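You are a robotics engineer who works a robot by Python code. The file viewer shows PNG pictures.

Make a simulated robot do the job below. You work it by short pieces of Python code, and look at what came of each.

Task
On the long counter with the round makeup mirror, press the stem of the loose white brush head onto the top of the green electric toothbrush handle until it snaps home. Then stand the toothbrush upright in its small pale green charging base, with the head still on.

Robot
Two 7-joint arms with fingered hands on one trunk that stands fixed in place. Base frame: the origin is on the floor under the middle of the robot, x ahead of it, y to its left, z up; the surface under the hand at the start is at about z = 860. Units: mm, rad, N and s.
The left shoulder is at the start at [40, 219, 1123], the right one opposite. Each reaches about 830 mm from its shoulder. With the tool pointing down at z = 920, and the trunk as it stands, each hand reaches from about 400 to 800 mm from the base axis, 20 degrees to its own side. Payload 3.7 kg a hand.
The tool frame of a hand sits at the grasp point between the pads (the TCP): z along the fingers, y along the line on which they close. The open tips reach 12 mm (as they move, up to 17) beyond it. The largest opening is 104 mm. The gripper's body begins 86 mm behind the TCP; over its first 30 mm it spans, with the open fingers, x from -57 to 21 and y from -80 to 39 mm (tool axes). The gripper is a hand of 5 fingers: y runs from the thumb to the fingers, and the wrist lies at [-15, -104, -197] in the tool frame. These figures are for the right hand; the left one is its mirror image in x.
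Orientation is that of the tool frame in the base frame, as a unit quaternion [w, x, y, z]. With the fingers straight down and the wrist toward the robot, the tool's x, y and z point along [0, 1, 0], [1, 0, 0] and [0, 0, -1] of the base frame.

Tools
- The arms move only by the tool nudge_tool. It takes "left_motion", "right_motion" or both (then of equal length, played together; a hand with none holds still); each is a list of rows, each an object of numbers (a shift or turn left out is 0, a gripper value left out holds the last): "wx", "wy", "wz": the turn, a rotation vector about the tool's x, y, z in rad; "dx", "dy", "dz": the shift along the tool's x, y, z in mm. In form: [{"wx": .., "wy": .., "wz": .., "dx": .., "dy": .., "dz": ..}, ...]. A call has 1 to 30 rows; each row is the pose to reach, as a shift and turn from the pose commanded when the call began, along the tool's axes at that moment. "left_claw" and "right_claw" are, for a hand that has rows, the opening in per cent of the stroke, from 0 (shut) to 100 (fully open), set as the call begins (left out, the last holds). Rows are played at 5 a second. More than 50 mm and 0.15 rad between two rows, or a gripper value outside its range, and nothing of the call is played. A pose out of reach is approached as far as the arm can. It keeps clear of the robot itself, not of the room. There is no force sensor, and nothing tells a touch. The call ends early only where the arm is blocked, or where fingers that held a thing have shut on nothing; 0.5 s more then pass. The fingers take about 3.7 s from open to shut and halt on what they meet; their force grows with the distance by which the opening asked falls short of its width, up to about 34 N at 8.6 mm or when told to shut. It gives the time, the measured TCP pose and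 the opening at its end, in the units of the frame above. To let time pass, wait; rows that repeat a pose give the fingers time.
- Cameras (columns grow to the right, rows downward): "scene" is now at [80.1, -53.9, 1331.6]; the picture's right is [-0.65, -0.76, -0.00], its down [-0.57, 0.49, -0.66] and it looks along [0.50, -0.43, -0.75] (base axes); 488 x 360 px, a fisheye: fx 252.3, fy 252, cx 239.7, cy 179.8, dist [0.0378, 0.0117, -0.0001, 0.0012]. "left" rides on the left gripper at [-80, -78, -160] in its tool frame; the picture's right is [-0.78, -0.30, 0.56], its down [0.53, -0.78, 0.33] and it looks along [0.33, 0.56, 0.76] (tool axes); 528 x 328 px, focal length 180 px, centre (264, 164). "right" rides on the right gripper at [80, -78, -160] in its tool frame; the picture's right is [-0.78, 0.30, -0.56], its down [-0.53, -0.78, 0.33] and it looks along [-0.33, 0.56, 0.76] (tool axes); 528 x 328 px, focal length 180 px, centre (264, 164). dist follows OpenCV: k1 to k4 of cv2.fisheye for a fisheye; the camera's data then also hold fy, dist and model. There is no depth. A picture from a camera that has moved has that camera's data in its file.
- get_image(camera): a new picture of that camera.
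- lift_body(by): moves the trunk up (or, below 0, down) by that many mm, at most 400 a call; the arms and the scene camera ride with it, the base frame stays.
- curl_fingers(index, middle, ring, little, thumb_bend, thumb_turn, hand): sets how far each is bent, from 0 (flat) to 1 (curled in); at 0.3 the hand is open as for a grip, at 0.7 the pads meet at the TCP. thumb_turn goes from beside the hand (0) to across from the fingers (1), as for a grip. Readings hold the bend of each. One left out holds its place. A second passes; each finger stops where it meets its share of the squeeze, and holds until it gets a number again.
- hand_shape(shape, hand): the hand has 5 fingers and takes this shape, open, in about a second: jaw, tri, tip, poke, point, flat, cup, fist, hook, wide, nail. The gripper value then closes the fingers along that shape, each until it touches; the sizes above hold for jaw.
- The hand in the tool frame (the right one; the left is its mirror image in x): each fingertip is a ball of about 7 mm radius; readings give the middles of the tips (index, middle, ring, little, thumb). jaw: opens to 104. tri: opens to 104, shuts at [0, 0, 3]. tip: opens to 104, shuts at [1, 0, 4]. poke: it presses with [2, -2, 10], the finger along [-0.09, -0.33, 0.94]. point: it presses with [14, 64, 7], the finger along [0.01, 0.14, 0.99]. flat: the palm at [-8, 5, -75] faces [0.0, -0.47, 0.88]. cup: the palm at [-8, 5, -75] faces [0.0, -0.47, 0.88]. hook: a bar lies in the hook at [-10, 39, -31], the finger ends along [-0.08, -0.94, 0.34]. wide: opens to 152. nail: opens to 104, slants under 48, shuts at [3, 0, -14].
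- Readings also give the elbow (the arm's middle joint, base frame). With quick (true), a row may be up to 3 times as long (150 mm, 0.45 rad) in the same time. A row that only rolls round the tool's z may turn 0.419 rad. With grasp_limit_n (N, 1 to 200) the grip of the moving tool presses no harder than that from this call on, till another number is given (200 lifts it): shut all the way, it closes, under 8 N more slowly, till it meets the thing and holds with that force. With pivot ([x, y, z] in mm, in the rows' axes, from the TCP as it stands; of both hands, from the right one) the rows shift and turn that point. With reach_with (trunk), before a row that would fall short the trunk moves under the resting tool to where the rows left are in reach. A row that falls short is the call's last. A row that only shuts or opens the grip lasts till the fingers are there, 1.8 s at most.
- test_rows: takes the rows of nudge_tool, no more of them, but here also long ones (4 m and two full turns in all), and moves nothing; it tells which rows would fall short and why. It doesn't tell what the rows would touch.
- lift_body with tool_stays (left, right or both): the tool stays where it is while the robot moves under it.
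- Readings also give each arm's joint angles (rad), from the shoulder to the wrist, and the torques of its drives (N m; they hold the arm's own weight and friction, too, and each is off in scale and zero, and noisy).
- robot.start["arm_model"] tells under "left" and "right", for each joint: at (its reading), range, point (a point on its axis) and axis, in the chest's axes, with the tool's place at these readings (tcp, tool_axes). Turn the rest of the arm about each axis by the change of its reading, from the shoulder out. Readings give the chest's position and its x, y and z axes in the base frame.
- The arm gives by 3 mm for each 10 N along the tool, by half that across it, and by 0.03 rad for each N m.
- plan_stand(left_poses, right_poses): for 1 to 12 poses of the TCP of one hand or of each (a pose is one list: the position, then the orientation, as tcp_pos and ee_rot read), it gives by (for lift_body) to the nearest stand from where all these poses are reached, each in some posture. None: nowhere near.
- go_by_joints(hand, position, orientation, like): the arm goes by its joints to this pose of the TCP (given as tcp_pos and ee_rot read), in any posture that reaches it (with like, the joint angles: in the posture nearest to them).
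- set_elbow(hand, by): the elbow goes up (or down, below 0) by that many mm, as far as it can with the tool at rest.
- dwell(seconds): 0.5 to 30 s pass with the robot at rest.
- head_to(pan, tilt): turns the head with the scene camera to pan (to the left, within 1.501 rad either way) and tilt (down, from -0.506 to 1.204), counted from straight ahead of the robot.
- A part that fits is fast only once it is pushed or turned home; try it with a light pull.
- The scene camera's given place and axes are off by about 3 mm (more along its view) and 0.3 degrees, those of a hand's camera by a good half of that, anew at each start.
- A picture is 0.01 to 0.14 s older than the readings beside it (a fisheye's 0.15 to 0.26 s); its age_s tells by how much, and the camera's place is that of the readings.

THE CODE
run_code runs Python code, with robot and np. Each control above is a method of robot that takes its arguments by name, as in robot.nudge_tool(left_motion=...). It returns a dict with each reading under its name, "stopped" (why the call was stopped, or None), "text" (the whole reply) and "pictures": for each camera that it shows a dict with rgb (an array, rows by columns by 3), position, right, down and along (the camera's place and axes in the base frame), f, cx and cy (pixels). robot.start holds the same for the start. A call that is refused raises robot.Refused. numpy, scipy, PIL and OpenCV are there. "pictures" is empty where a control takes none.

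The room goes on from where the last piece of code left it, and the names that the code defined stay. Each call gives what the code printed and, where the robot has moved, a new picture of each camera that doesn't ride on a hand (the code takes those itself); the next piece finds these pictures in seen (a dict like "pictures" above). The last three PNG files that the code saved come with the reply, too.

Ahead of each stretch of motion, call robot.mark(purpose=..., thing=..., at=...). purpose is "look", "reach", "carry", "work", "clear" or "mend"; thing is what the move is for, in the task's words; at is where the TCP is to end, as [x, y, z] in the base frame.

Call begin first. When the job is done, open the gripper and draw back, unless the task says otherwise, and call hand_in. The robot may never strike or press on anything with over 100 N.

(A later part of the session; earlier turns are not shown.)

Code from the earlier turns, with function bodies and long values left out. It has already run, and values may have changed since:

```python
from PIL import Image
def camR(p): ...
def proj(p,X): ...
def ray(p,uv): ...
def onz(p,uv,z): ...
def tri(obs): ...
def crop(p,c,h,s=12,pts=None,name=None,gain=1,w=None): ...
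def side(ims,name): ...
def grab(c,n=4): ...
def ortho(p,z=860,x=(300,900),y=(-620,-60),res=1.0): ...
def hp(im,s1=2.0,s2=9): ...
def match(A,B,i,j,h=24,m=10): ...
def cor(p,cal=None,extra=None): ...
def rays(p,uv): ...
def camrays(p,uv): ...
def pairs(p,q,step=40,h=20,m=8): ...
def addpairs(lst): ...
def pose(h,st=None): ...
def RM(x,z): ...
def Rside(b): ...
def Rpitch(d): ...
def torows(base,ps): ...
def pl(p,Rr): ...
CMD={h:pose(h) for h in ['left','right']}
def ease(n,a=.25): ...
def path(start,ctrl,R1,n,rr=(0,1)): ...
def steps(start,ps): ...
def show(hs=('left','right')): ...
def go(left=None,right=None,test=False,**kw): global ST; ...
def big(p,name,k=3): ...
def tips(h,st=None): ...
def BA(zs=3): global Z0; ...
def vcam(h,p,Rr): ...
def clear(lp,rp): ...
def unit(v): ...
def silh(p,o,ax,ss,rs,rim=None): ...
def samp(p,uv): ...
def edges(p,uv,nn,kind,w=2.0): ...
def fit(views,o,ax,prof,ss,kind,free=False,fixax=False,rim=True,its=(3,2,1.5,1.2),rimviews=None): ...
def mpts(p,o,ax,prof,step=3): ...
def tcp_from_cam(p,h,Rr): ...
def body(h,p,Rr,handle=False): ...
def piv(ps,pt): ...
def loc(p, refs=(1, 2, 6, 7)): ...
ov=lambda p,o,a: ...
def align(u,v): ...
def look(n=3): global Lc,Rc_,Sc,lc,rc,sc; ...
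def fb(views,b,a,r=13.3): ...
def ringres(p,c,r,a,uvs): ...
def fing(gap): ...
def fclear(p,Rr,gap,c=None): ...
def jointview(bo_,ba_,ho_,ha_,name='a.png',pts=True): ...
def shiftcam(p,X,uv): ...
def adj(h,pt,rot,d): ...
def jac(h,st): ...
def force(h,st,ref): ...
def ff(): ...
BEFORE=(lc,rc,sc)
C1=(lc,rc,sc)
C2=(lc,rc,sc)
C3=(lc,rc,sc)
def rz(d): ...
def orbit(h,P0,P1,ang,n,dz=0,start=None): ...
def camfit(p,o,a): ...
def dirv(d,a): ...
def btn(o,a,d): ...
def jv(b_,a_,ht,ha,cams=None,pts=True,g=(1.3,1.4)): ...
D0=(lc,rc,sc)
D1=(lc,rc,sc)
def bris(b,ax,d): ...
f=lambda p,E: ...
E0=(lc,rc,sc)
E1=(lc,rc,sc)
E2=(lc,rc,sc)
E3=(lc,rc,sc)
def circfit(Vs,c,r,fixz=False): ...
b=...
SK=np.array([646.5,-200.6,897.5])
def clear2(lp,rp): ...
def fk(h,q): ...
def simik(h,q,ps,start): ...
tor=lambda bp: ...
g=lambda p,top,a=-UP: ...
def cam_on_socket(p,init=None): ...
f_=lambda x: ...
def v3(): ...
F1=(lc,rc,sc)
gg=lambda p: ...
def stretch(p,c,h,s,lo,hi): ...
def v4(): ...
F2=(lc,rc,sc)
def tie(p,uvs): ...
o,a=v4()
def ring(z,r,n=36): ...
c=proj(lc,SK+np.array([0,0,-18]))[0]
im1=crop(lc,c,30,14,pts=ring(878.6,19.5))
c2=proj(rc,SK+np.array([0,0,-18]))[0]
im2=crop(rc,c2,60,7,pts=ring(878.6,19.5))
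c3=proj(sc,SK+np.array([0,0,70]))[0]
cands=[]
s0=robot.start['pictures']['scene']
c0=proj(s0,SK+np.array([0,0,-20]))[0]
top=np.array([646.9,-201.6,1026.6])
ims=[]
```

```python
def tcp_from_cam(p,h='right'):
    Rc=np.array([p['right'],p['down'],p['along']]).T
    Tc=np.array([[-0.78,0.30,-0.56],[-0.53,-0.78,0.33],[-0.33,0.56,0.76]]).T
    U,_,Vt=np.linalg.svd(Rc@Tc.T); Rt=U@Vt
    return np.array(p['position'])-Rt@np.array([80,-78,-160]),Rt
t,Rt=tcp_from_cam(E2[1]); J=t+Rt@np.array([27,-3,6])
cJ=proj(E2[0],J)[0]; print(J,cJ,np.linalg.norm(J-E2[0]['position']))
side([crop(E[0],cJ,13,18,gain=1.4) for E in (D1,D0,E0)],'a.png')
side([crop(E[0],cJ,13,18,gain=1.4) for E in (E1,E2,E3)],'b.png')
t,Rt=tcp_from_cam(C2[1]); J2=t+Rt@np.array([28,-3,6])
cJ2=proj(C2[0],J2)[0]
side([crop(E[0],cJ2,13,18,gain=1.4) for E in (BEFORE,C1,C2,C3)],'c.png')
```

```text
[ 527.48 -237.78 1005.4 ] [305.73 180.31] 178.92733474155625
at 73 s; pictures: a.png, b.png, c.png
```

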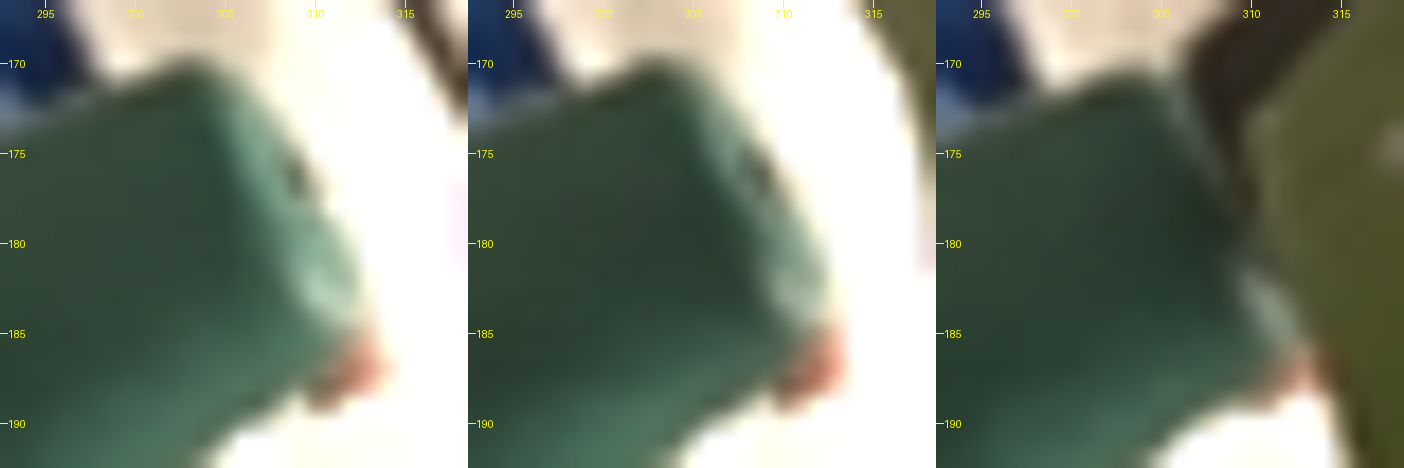

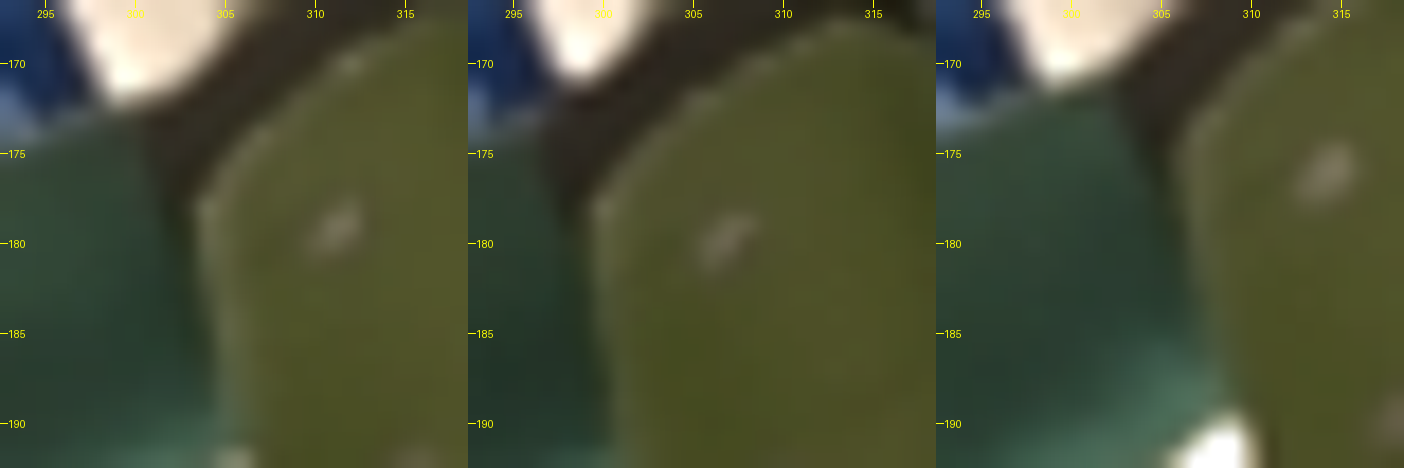

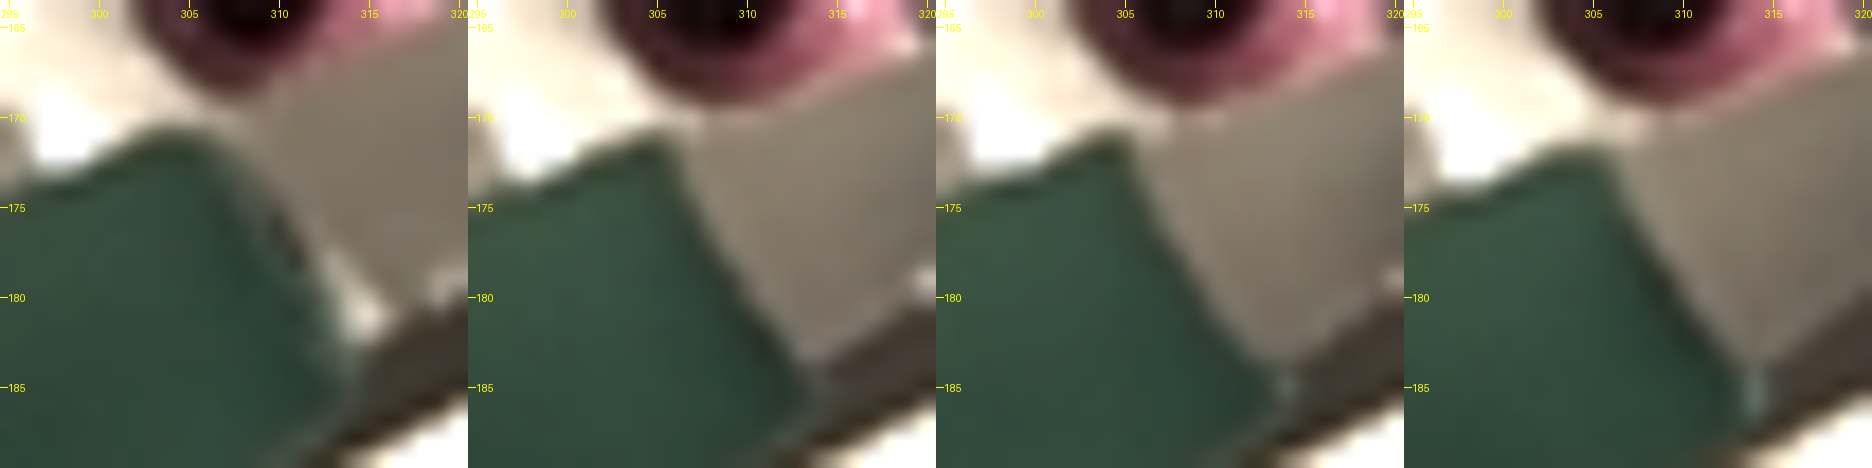

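```python
p,Rr=CMD['right']
e=p+np.array([0,0,3.5])
endp=e+Rr.apply([0,-12,-115])+np.array([0,0,25])
robot.mark(purpose='clear',thing='toothbrush standing in its charging base',at=[float(x) for x in endp])
go(right=[(e,Rr),(e,Rr)],right_claw=38)
ff()
look(3)
side([crop(rc,(240,185),60,7,gain=1.3),crop(sc,proj(sc,SK+np.array([0,0,100]))[0],52,8,gain=1.4)],'a.png')
```

```text
t 73.7 stopped None chest [3.0, -2.6, 1123.1]
right [ 642.9 -199.7 1050.2] err [-0.01  1.36 -0.32] roterr deg [-0.17 -0.09 -0.14] gap 32.7
    fingertips [[9.4, 24.5, 4.7], [-9.1, 24.1, 2.1], [-25.1, -6.6, -62.9], [-34.8, -8.2, -67.8], [-1.4, -26.3, 2.3]]
    bend [0.57, 0.58, 1.0, 1.0, 0.58, 1.0]
    joint angles [0.761, 0.822, -0.567, 1.705, 1.649, -0.44, -2.128]
    joint torques [10.09, 4.23, 8.31, 3.02, 0.34, 0.86, 0.17]
    elbow [208.2, -444.8, 971.0]
F right [-2.   -0.43 -0.89] F left [-5.33  4.87  1.17] gaps 58.3 32.7 [[-9.4, 35.0, 3.7], [8.9, 37.3, 4.0], [25.2, -6.7, -56.6], [37.3, -8.2, -61.6], [0.0, -36.4, 3.5]]
left loc [0.56 1.41 1.92 0.07 0.04 0.01] 51 0.2
right loc [-0.49 -1.09 -0.31  0.02 -0.06  0.06] 9 0.12
scene loc [-0.19 -0.06 -0.01 -0.02  0.01 -0.02] 72 0.14
at 74 s; pictures: scene, a.png
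```

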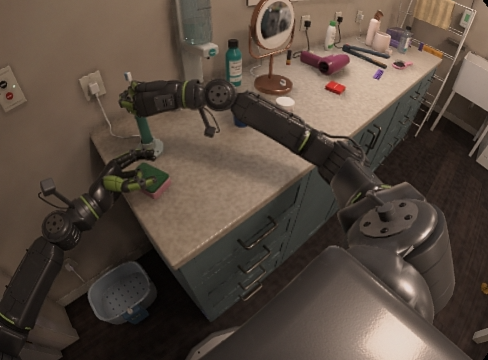

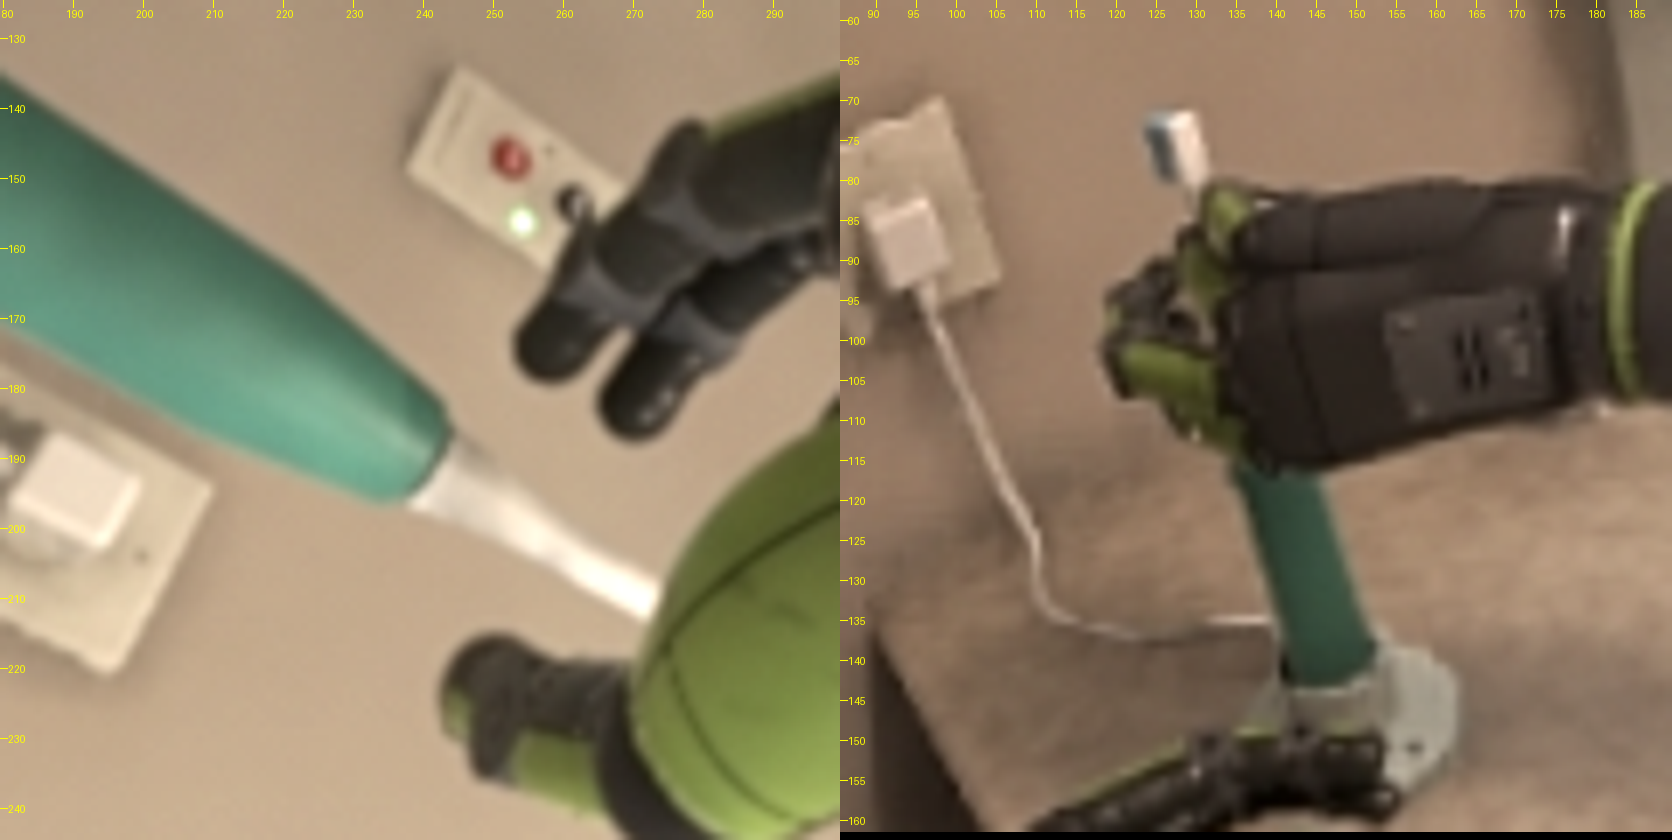

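```python
p,Rr=CMD['right']
rows=path((p,Rr),[p+Rr.apply([0,0,-55]),endp],Rr,6)
print([np.round(q[0],1) for q in rows])
res=go(right=rows,test=True)
print(res if not isinstance(res,dict) else res.get('text'))
```

```text
[array([ 633.3, -202.2, 1050.7]), array([ 611. , -205.5, 1052.5]), array([ 587.3, -210.1, 1056.6]), array([ 563.2, -215.7, 1063. ]), array([ 540. , -222.2, 1071.1]), array([ 529.9, -225.3, 1075.3])]
every row is in reach
right fingertips at the last pose, as now bent (base frame): [[531.0, -196.0, 1065.0], [531.0, -197.0, 1083.0], [470.0, -237.0, 1100.0], [465.0, -238.0, 1111.0], [536.0, -251.0, 1076.0]]
None
at 74 s; pictures: scene
```

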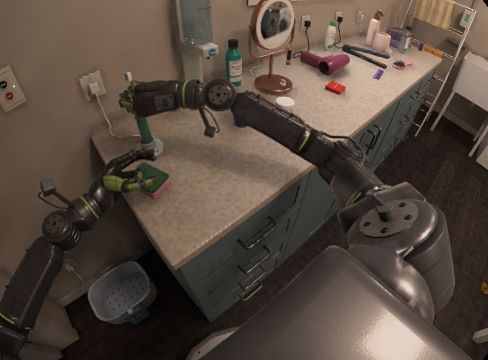

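```python
robot.mark(purpose='clear',thing='toothbrush standing in its charging base',at=[float(x) for x in endp])
go(right=rows)
look(10)
big(rc,'a.png',3)
side([crop(lc,proj(lc,SK+np.array([0,0,100]))[0],75,6,gain=1.3),crop(sc,proj(sc,SK+np.array([0,0,100]))[0],50,9,gain=1.4)],'b.png')
side([crop(rc,proj(rc,top)[0],14,22,gain=1.4),crop(lc,proj(lc,top)[0],14,22,gain=1.5),crop(sc,proj(sc,top)[0],14,22,gain=1.4)],'c.png')
```

```text
t 75.4 stopped None chest [2.2, -1.3, 1123.1]
right [ 529.2 -223.9 1074.3] err [-0.66  1.4  -0.98] roterr deg [-0.17 -0.09 -0.14] gap 40.1
    fingertips [[8.9, 27.2, 3.6], [-9.0, 27.2, 3.9], [-24.5, -6.9, -55.9], [-36.3, -9.2, -62.3], [0.4, -27.7, 3.0]]
    bend [0.55, 0.55, 0.95, 0.96, 0.54, 1.0]
    joint angles [0.494, 1.23, -0.442, 2.136, 1.593, -0.236, -1.819]
    joint torques [6.86, 5.87, 8.54, 1.17, 0.24, 0.94, 0.06]
    elbow [109.3, -514.1, 1032.8]
left loc [0.45 1.31 1.96 0.05 0.06 0.02] 52 0.16
right loc [-0.32 -1.37 -0.67  0.05 -0.03  0.01] 22 0.16
scene loc [ 0.21  0.2  -0.14  0.01 -0.01  0.03] 71 0.14
at 75 s; pictures: scene, a.png, b.png, c.png
```

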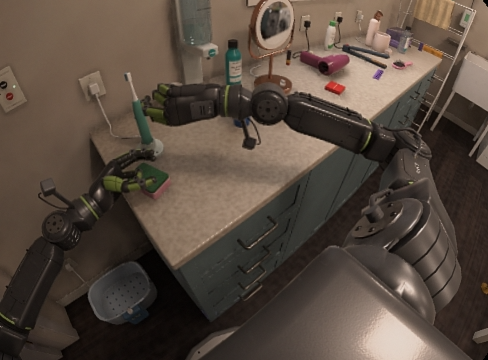

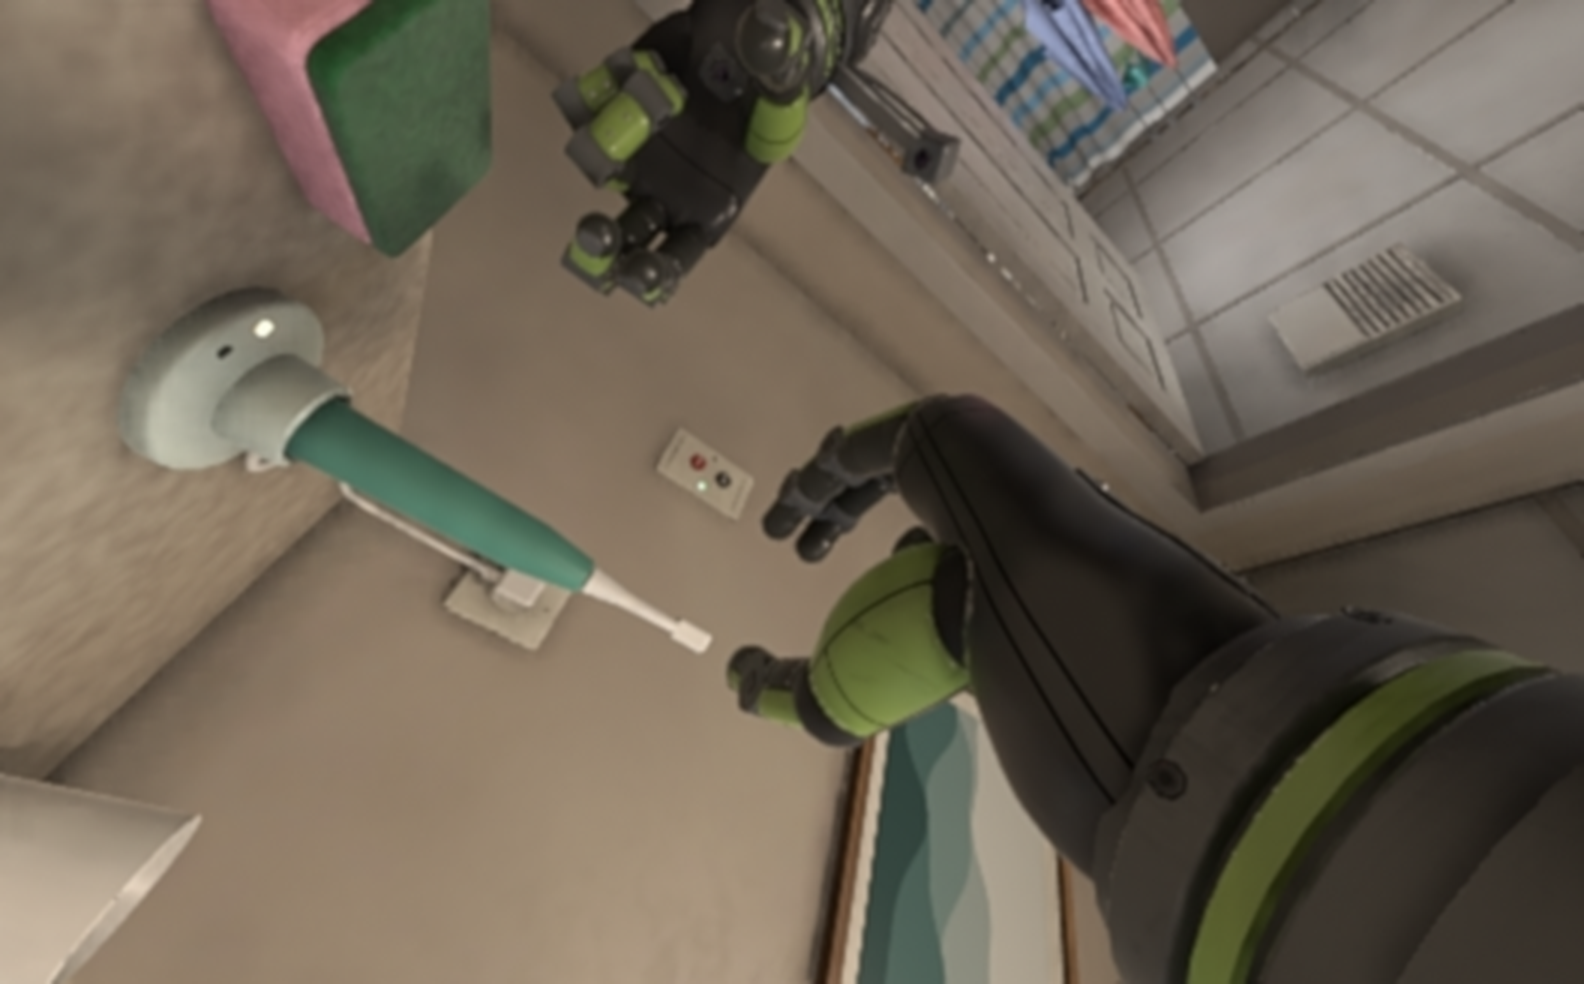

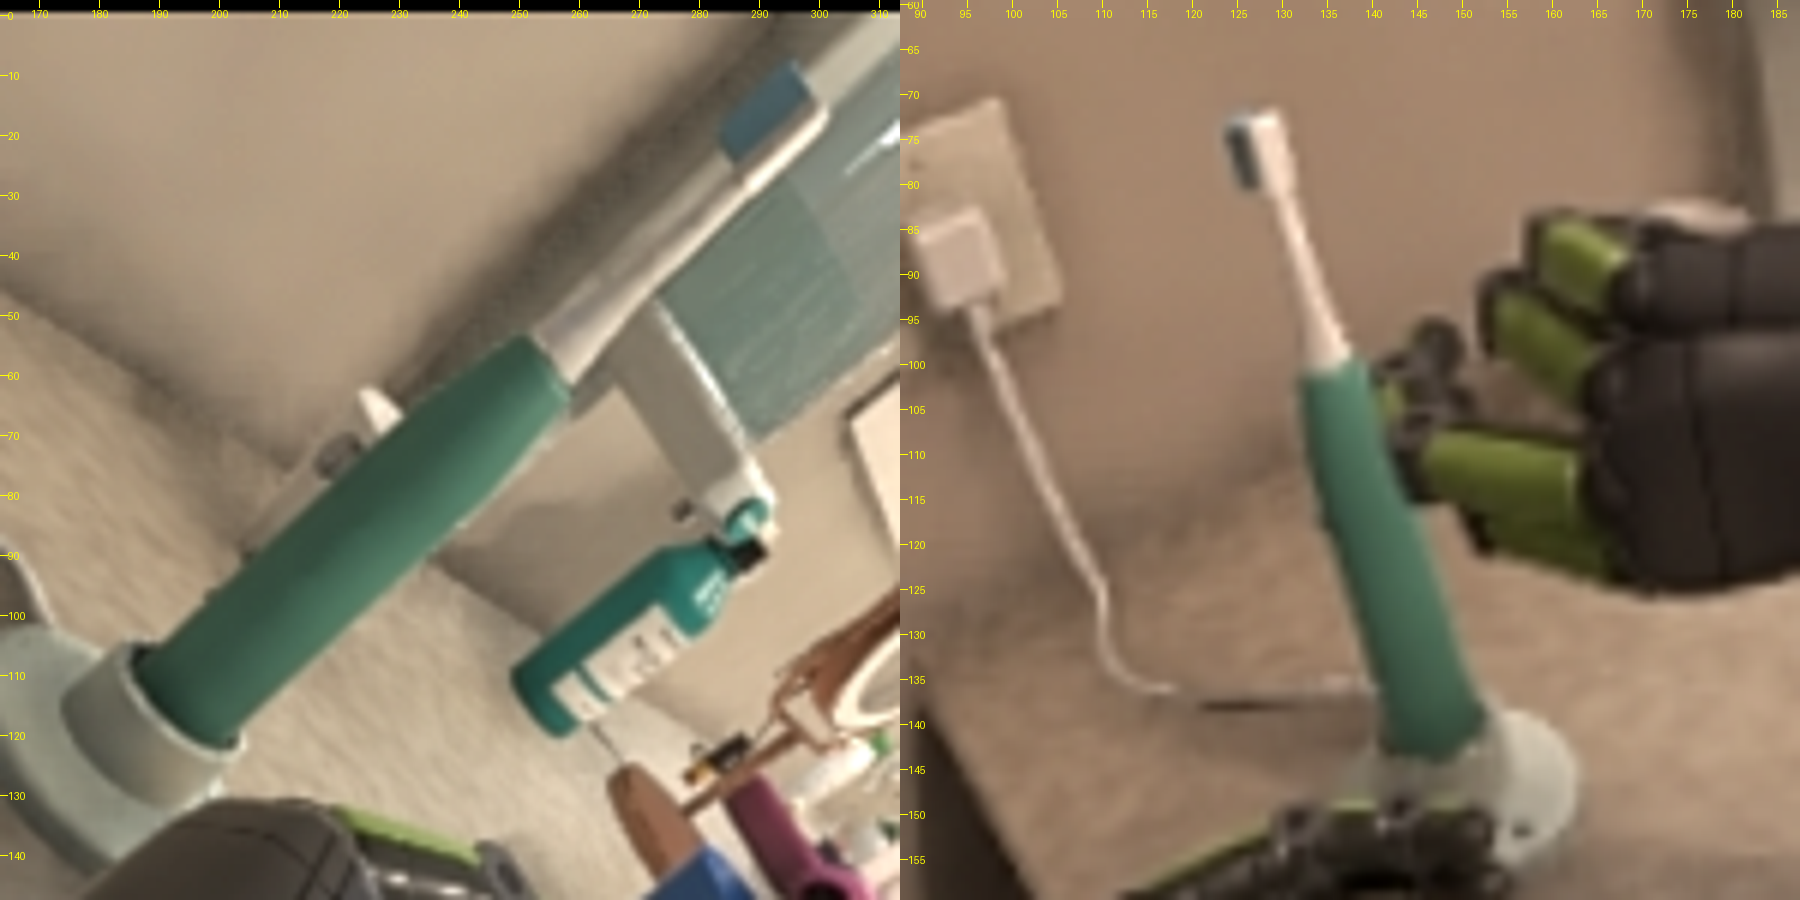

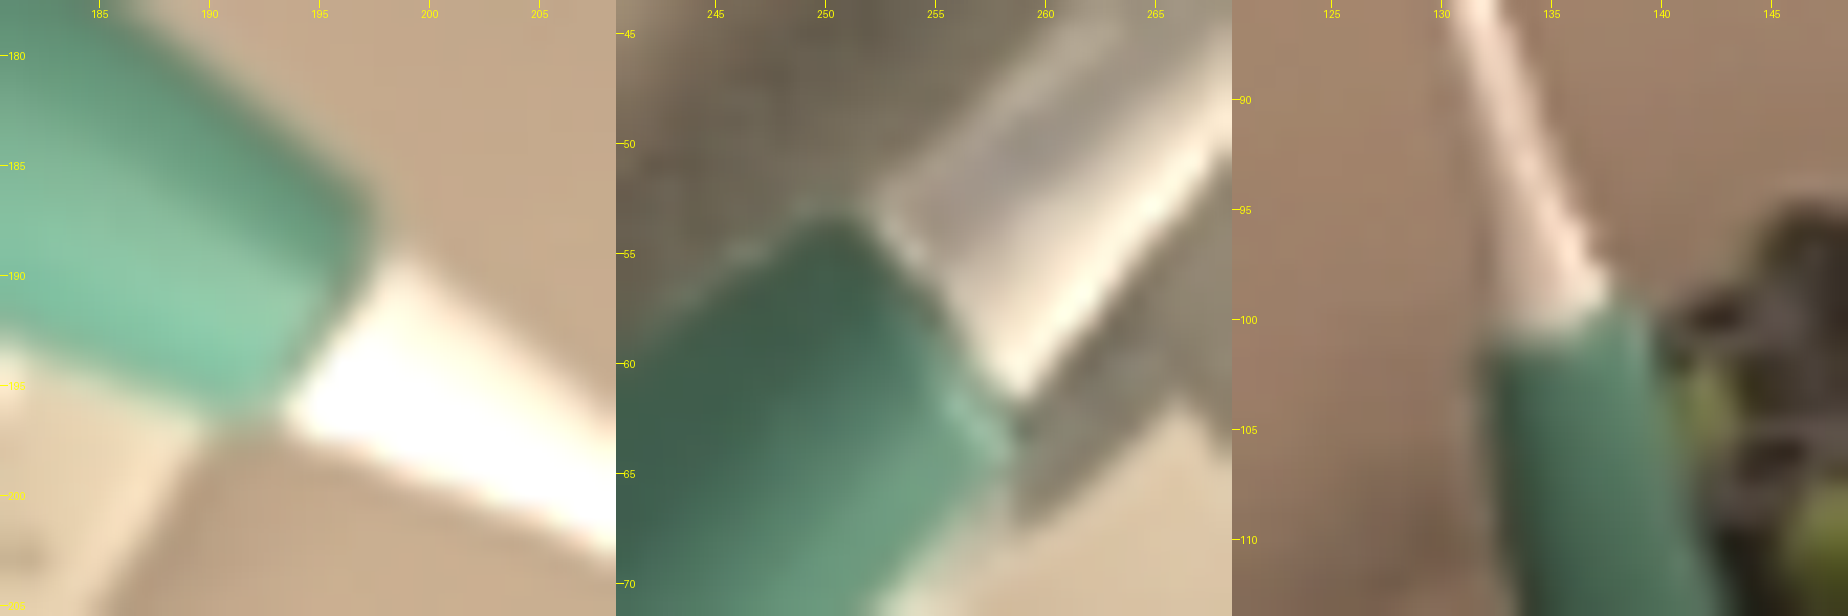

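```python
print(v4())
from PIL import Image
a=Image.fromarray(np.asarray(robot.start['pictures']['scene']['rgb']).astype('uint8')).crop((60,0,460,260)).resize((920,598),Image.BICUBIC)
b=Image.fromarray(np.asarray(robot.get_image(camera='scene')['pictures']['scene']['rgb']).astype('uint8')).crop((60,0,460,260)).resize((920,598),Image.BICUBIC)
o=Image.new('RGB',(1840,598)); o.paste(a,(0,0)); o.paste(b,(920,0)); o.save('a.png')
big(lc,'b.png',3)
```

```text
Traceback (most recent call last):
  File "code86", line 1, in <module>
    print(v4())
          ~~^^
  File "code71", line 7, in v4
    side([crop(lc,(192,113),20,18,gg(lc),gain=1.5,w=22),crop(rc,(75,92),32,11,gain=1.6,w=34),crop(sc,(146,136),12,14,gg(sc),gain=1.5)],'a.png')
                                  ~~^^^^
  File "code70", line 4, in <lambda>
    gg=lambda p:np.vstack([ring(SK-.8*UP,16),ring(SK-2*UP,19.7)])
                           ~~~~^^^^^^^^^^^^^
  File "code78", line 3, in ring
    return np.array([[SK[0]+r*np.cos(t),SK[1]+r*np.sin(t),z] for t in a])
           ~~~~~~~~^^^^^^^^^^^^^^^^^^^^^^^^^^^^^^^^^^^^^^^^^^^^^^^^^^^^^^
ValueError: setting an array element with a sequence. The requested array has an inhomogeneous shape after 2 dimensions. The detected shape was (36, 3) + inhomogeneous part.
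at 75 s; pictures: none, as the robot has not moved
```

```python
from PIL import Image
a=Image.fromarray(np.asarray(robot.start['pictures']['scene']['rgb']).astype('uint8')).crop((60,0,460,260)).resize((920,598),Image.BICUBIC)
b=Image.fromarray(np.asarray(robot.get_image(camera='scene')['pictures']['scene']['rgb']).astype('uint8')).crop((60,0,460,260)).resize((920,598),Image.BICUBIC)
o=Image.new('RGB',(1840,598)); o.paste(a,(0,0)); o.paste(b,(920,0)); o.save('a.png')
pl=np.array([SK+np.array([0,0,z]) for z in range(0,220,10)])
side([crop(lc,proj(lc,SK+np.array([0,0,105]))[0],70,4,pts=pl,gain=1.3),crop(rc,proj(rc,SK+np.array([0,0,90]))[0],80,4,pts=pl,gain=1.2),crop(sc,proj(sc,SK+np.array([0,0,105]))[0],45,7,pts=pl,gain=1.4)],'b.png')
```

```text
at 75 s; pictures: a.png, b.png
```

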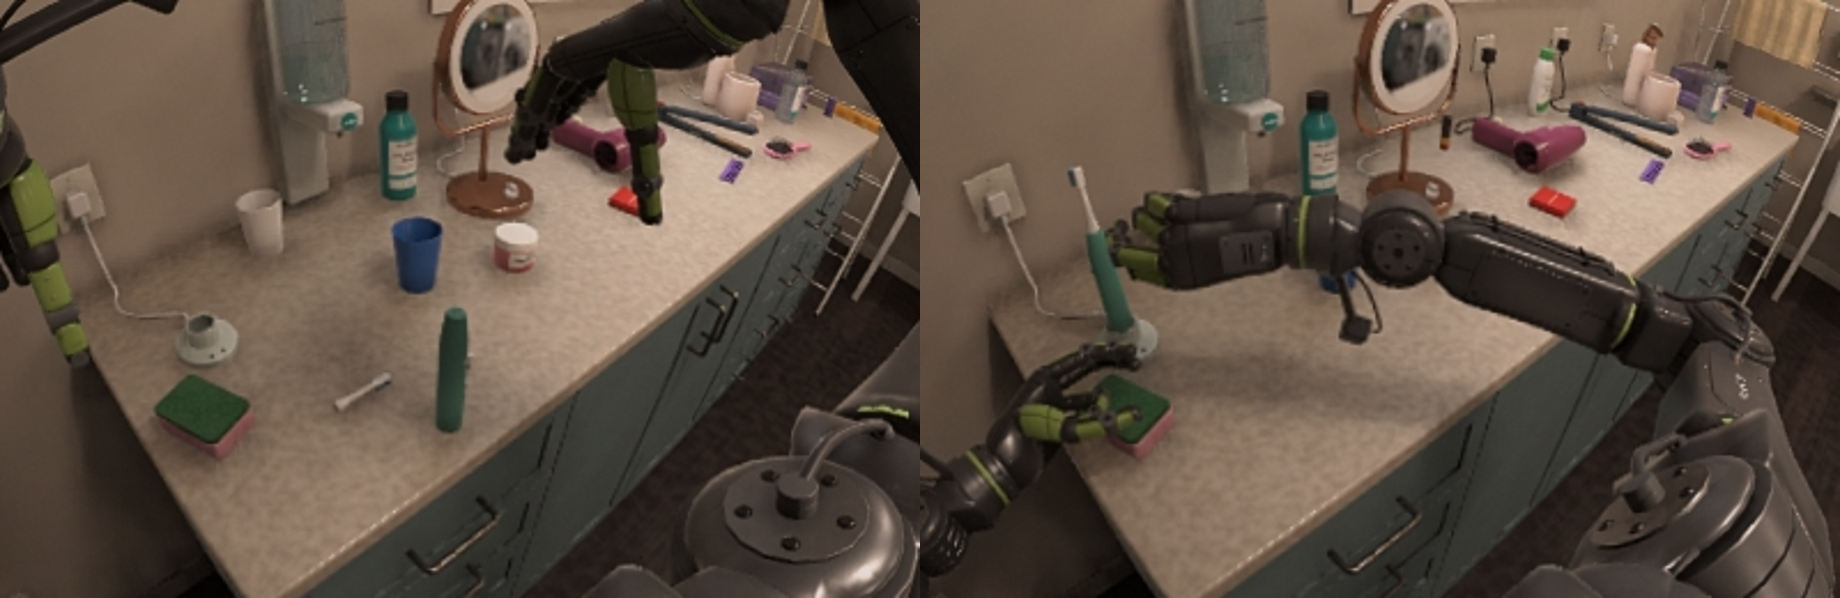

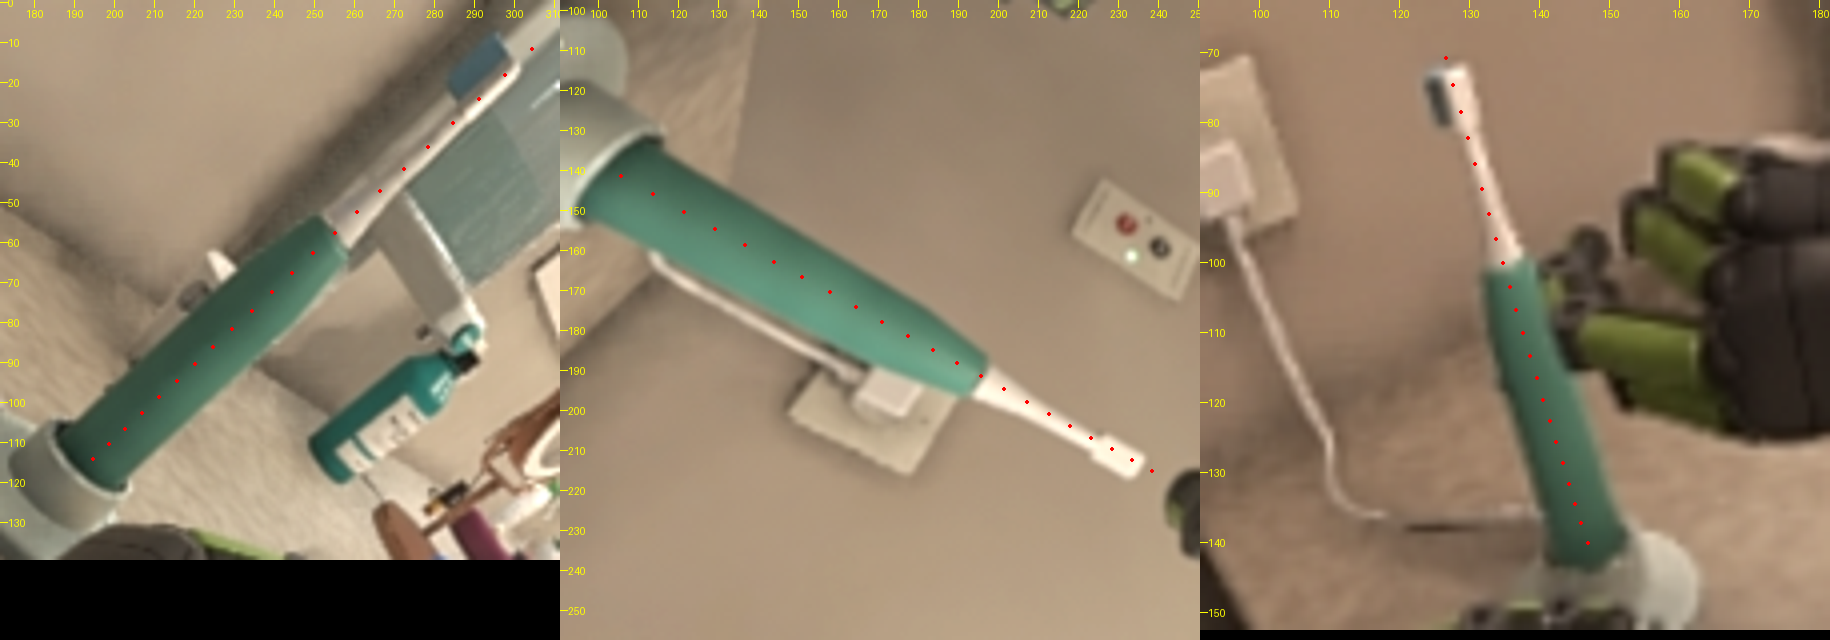

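Request:
hand_in()

```text
Handed in.
```

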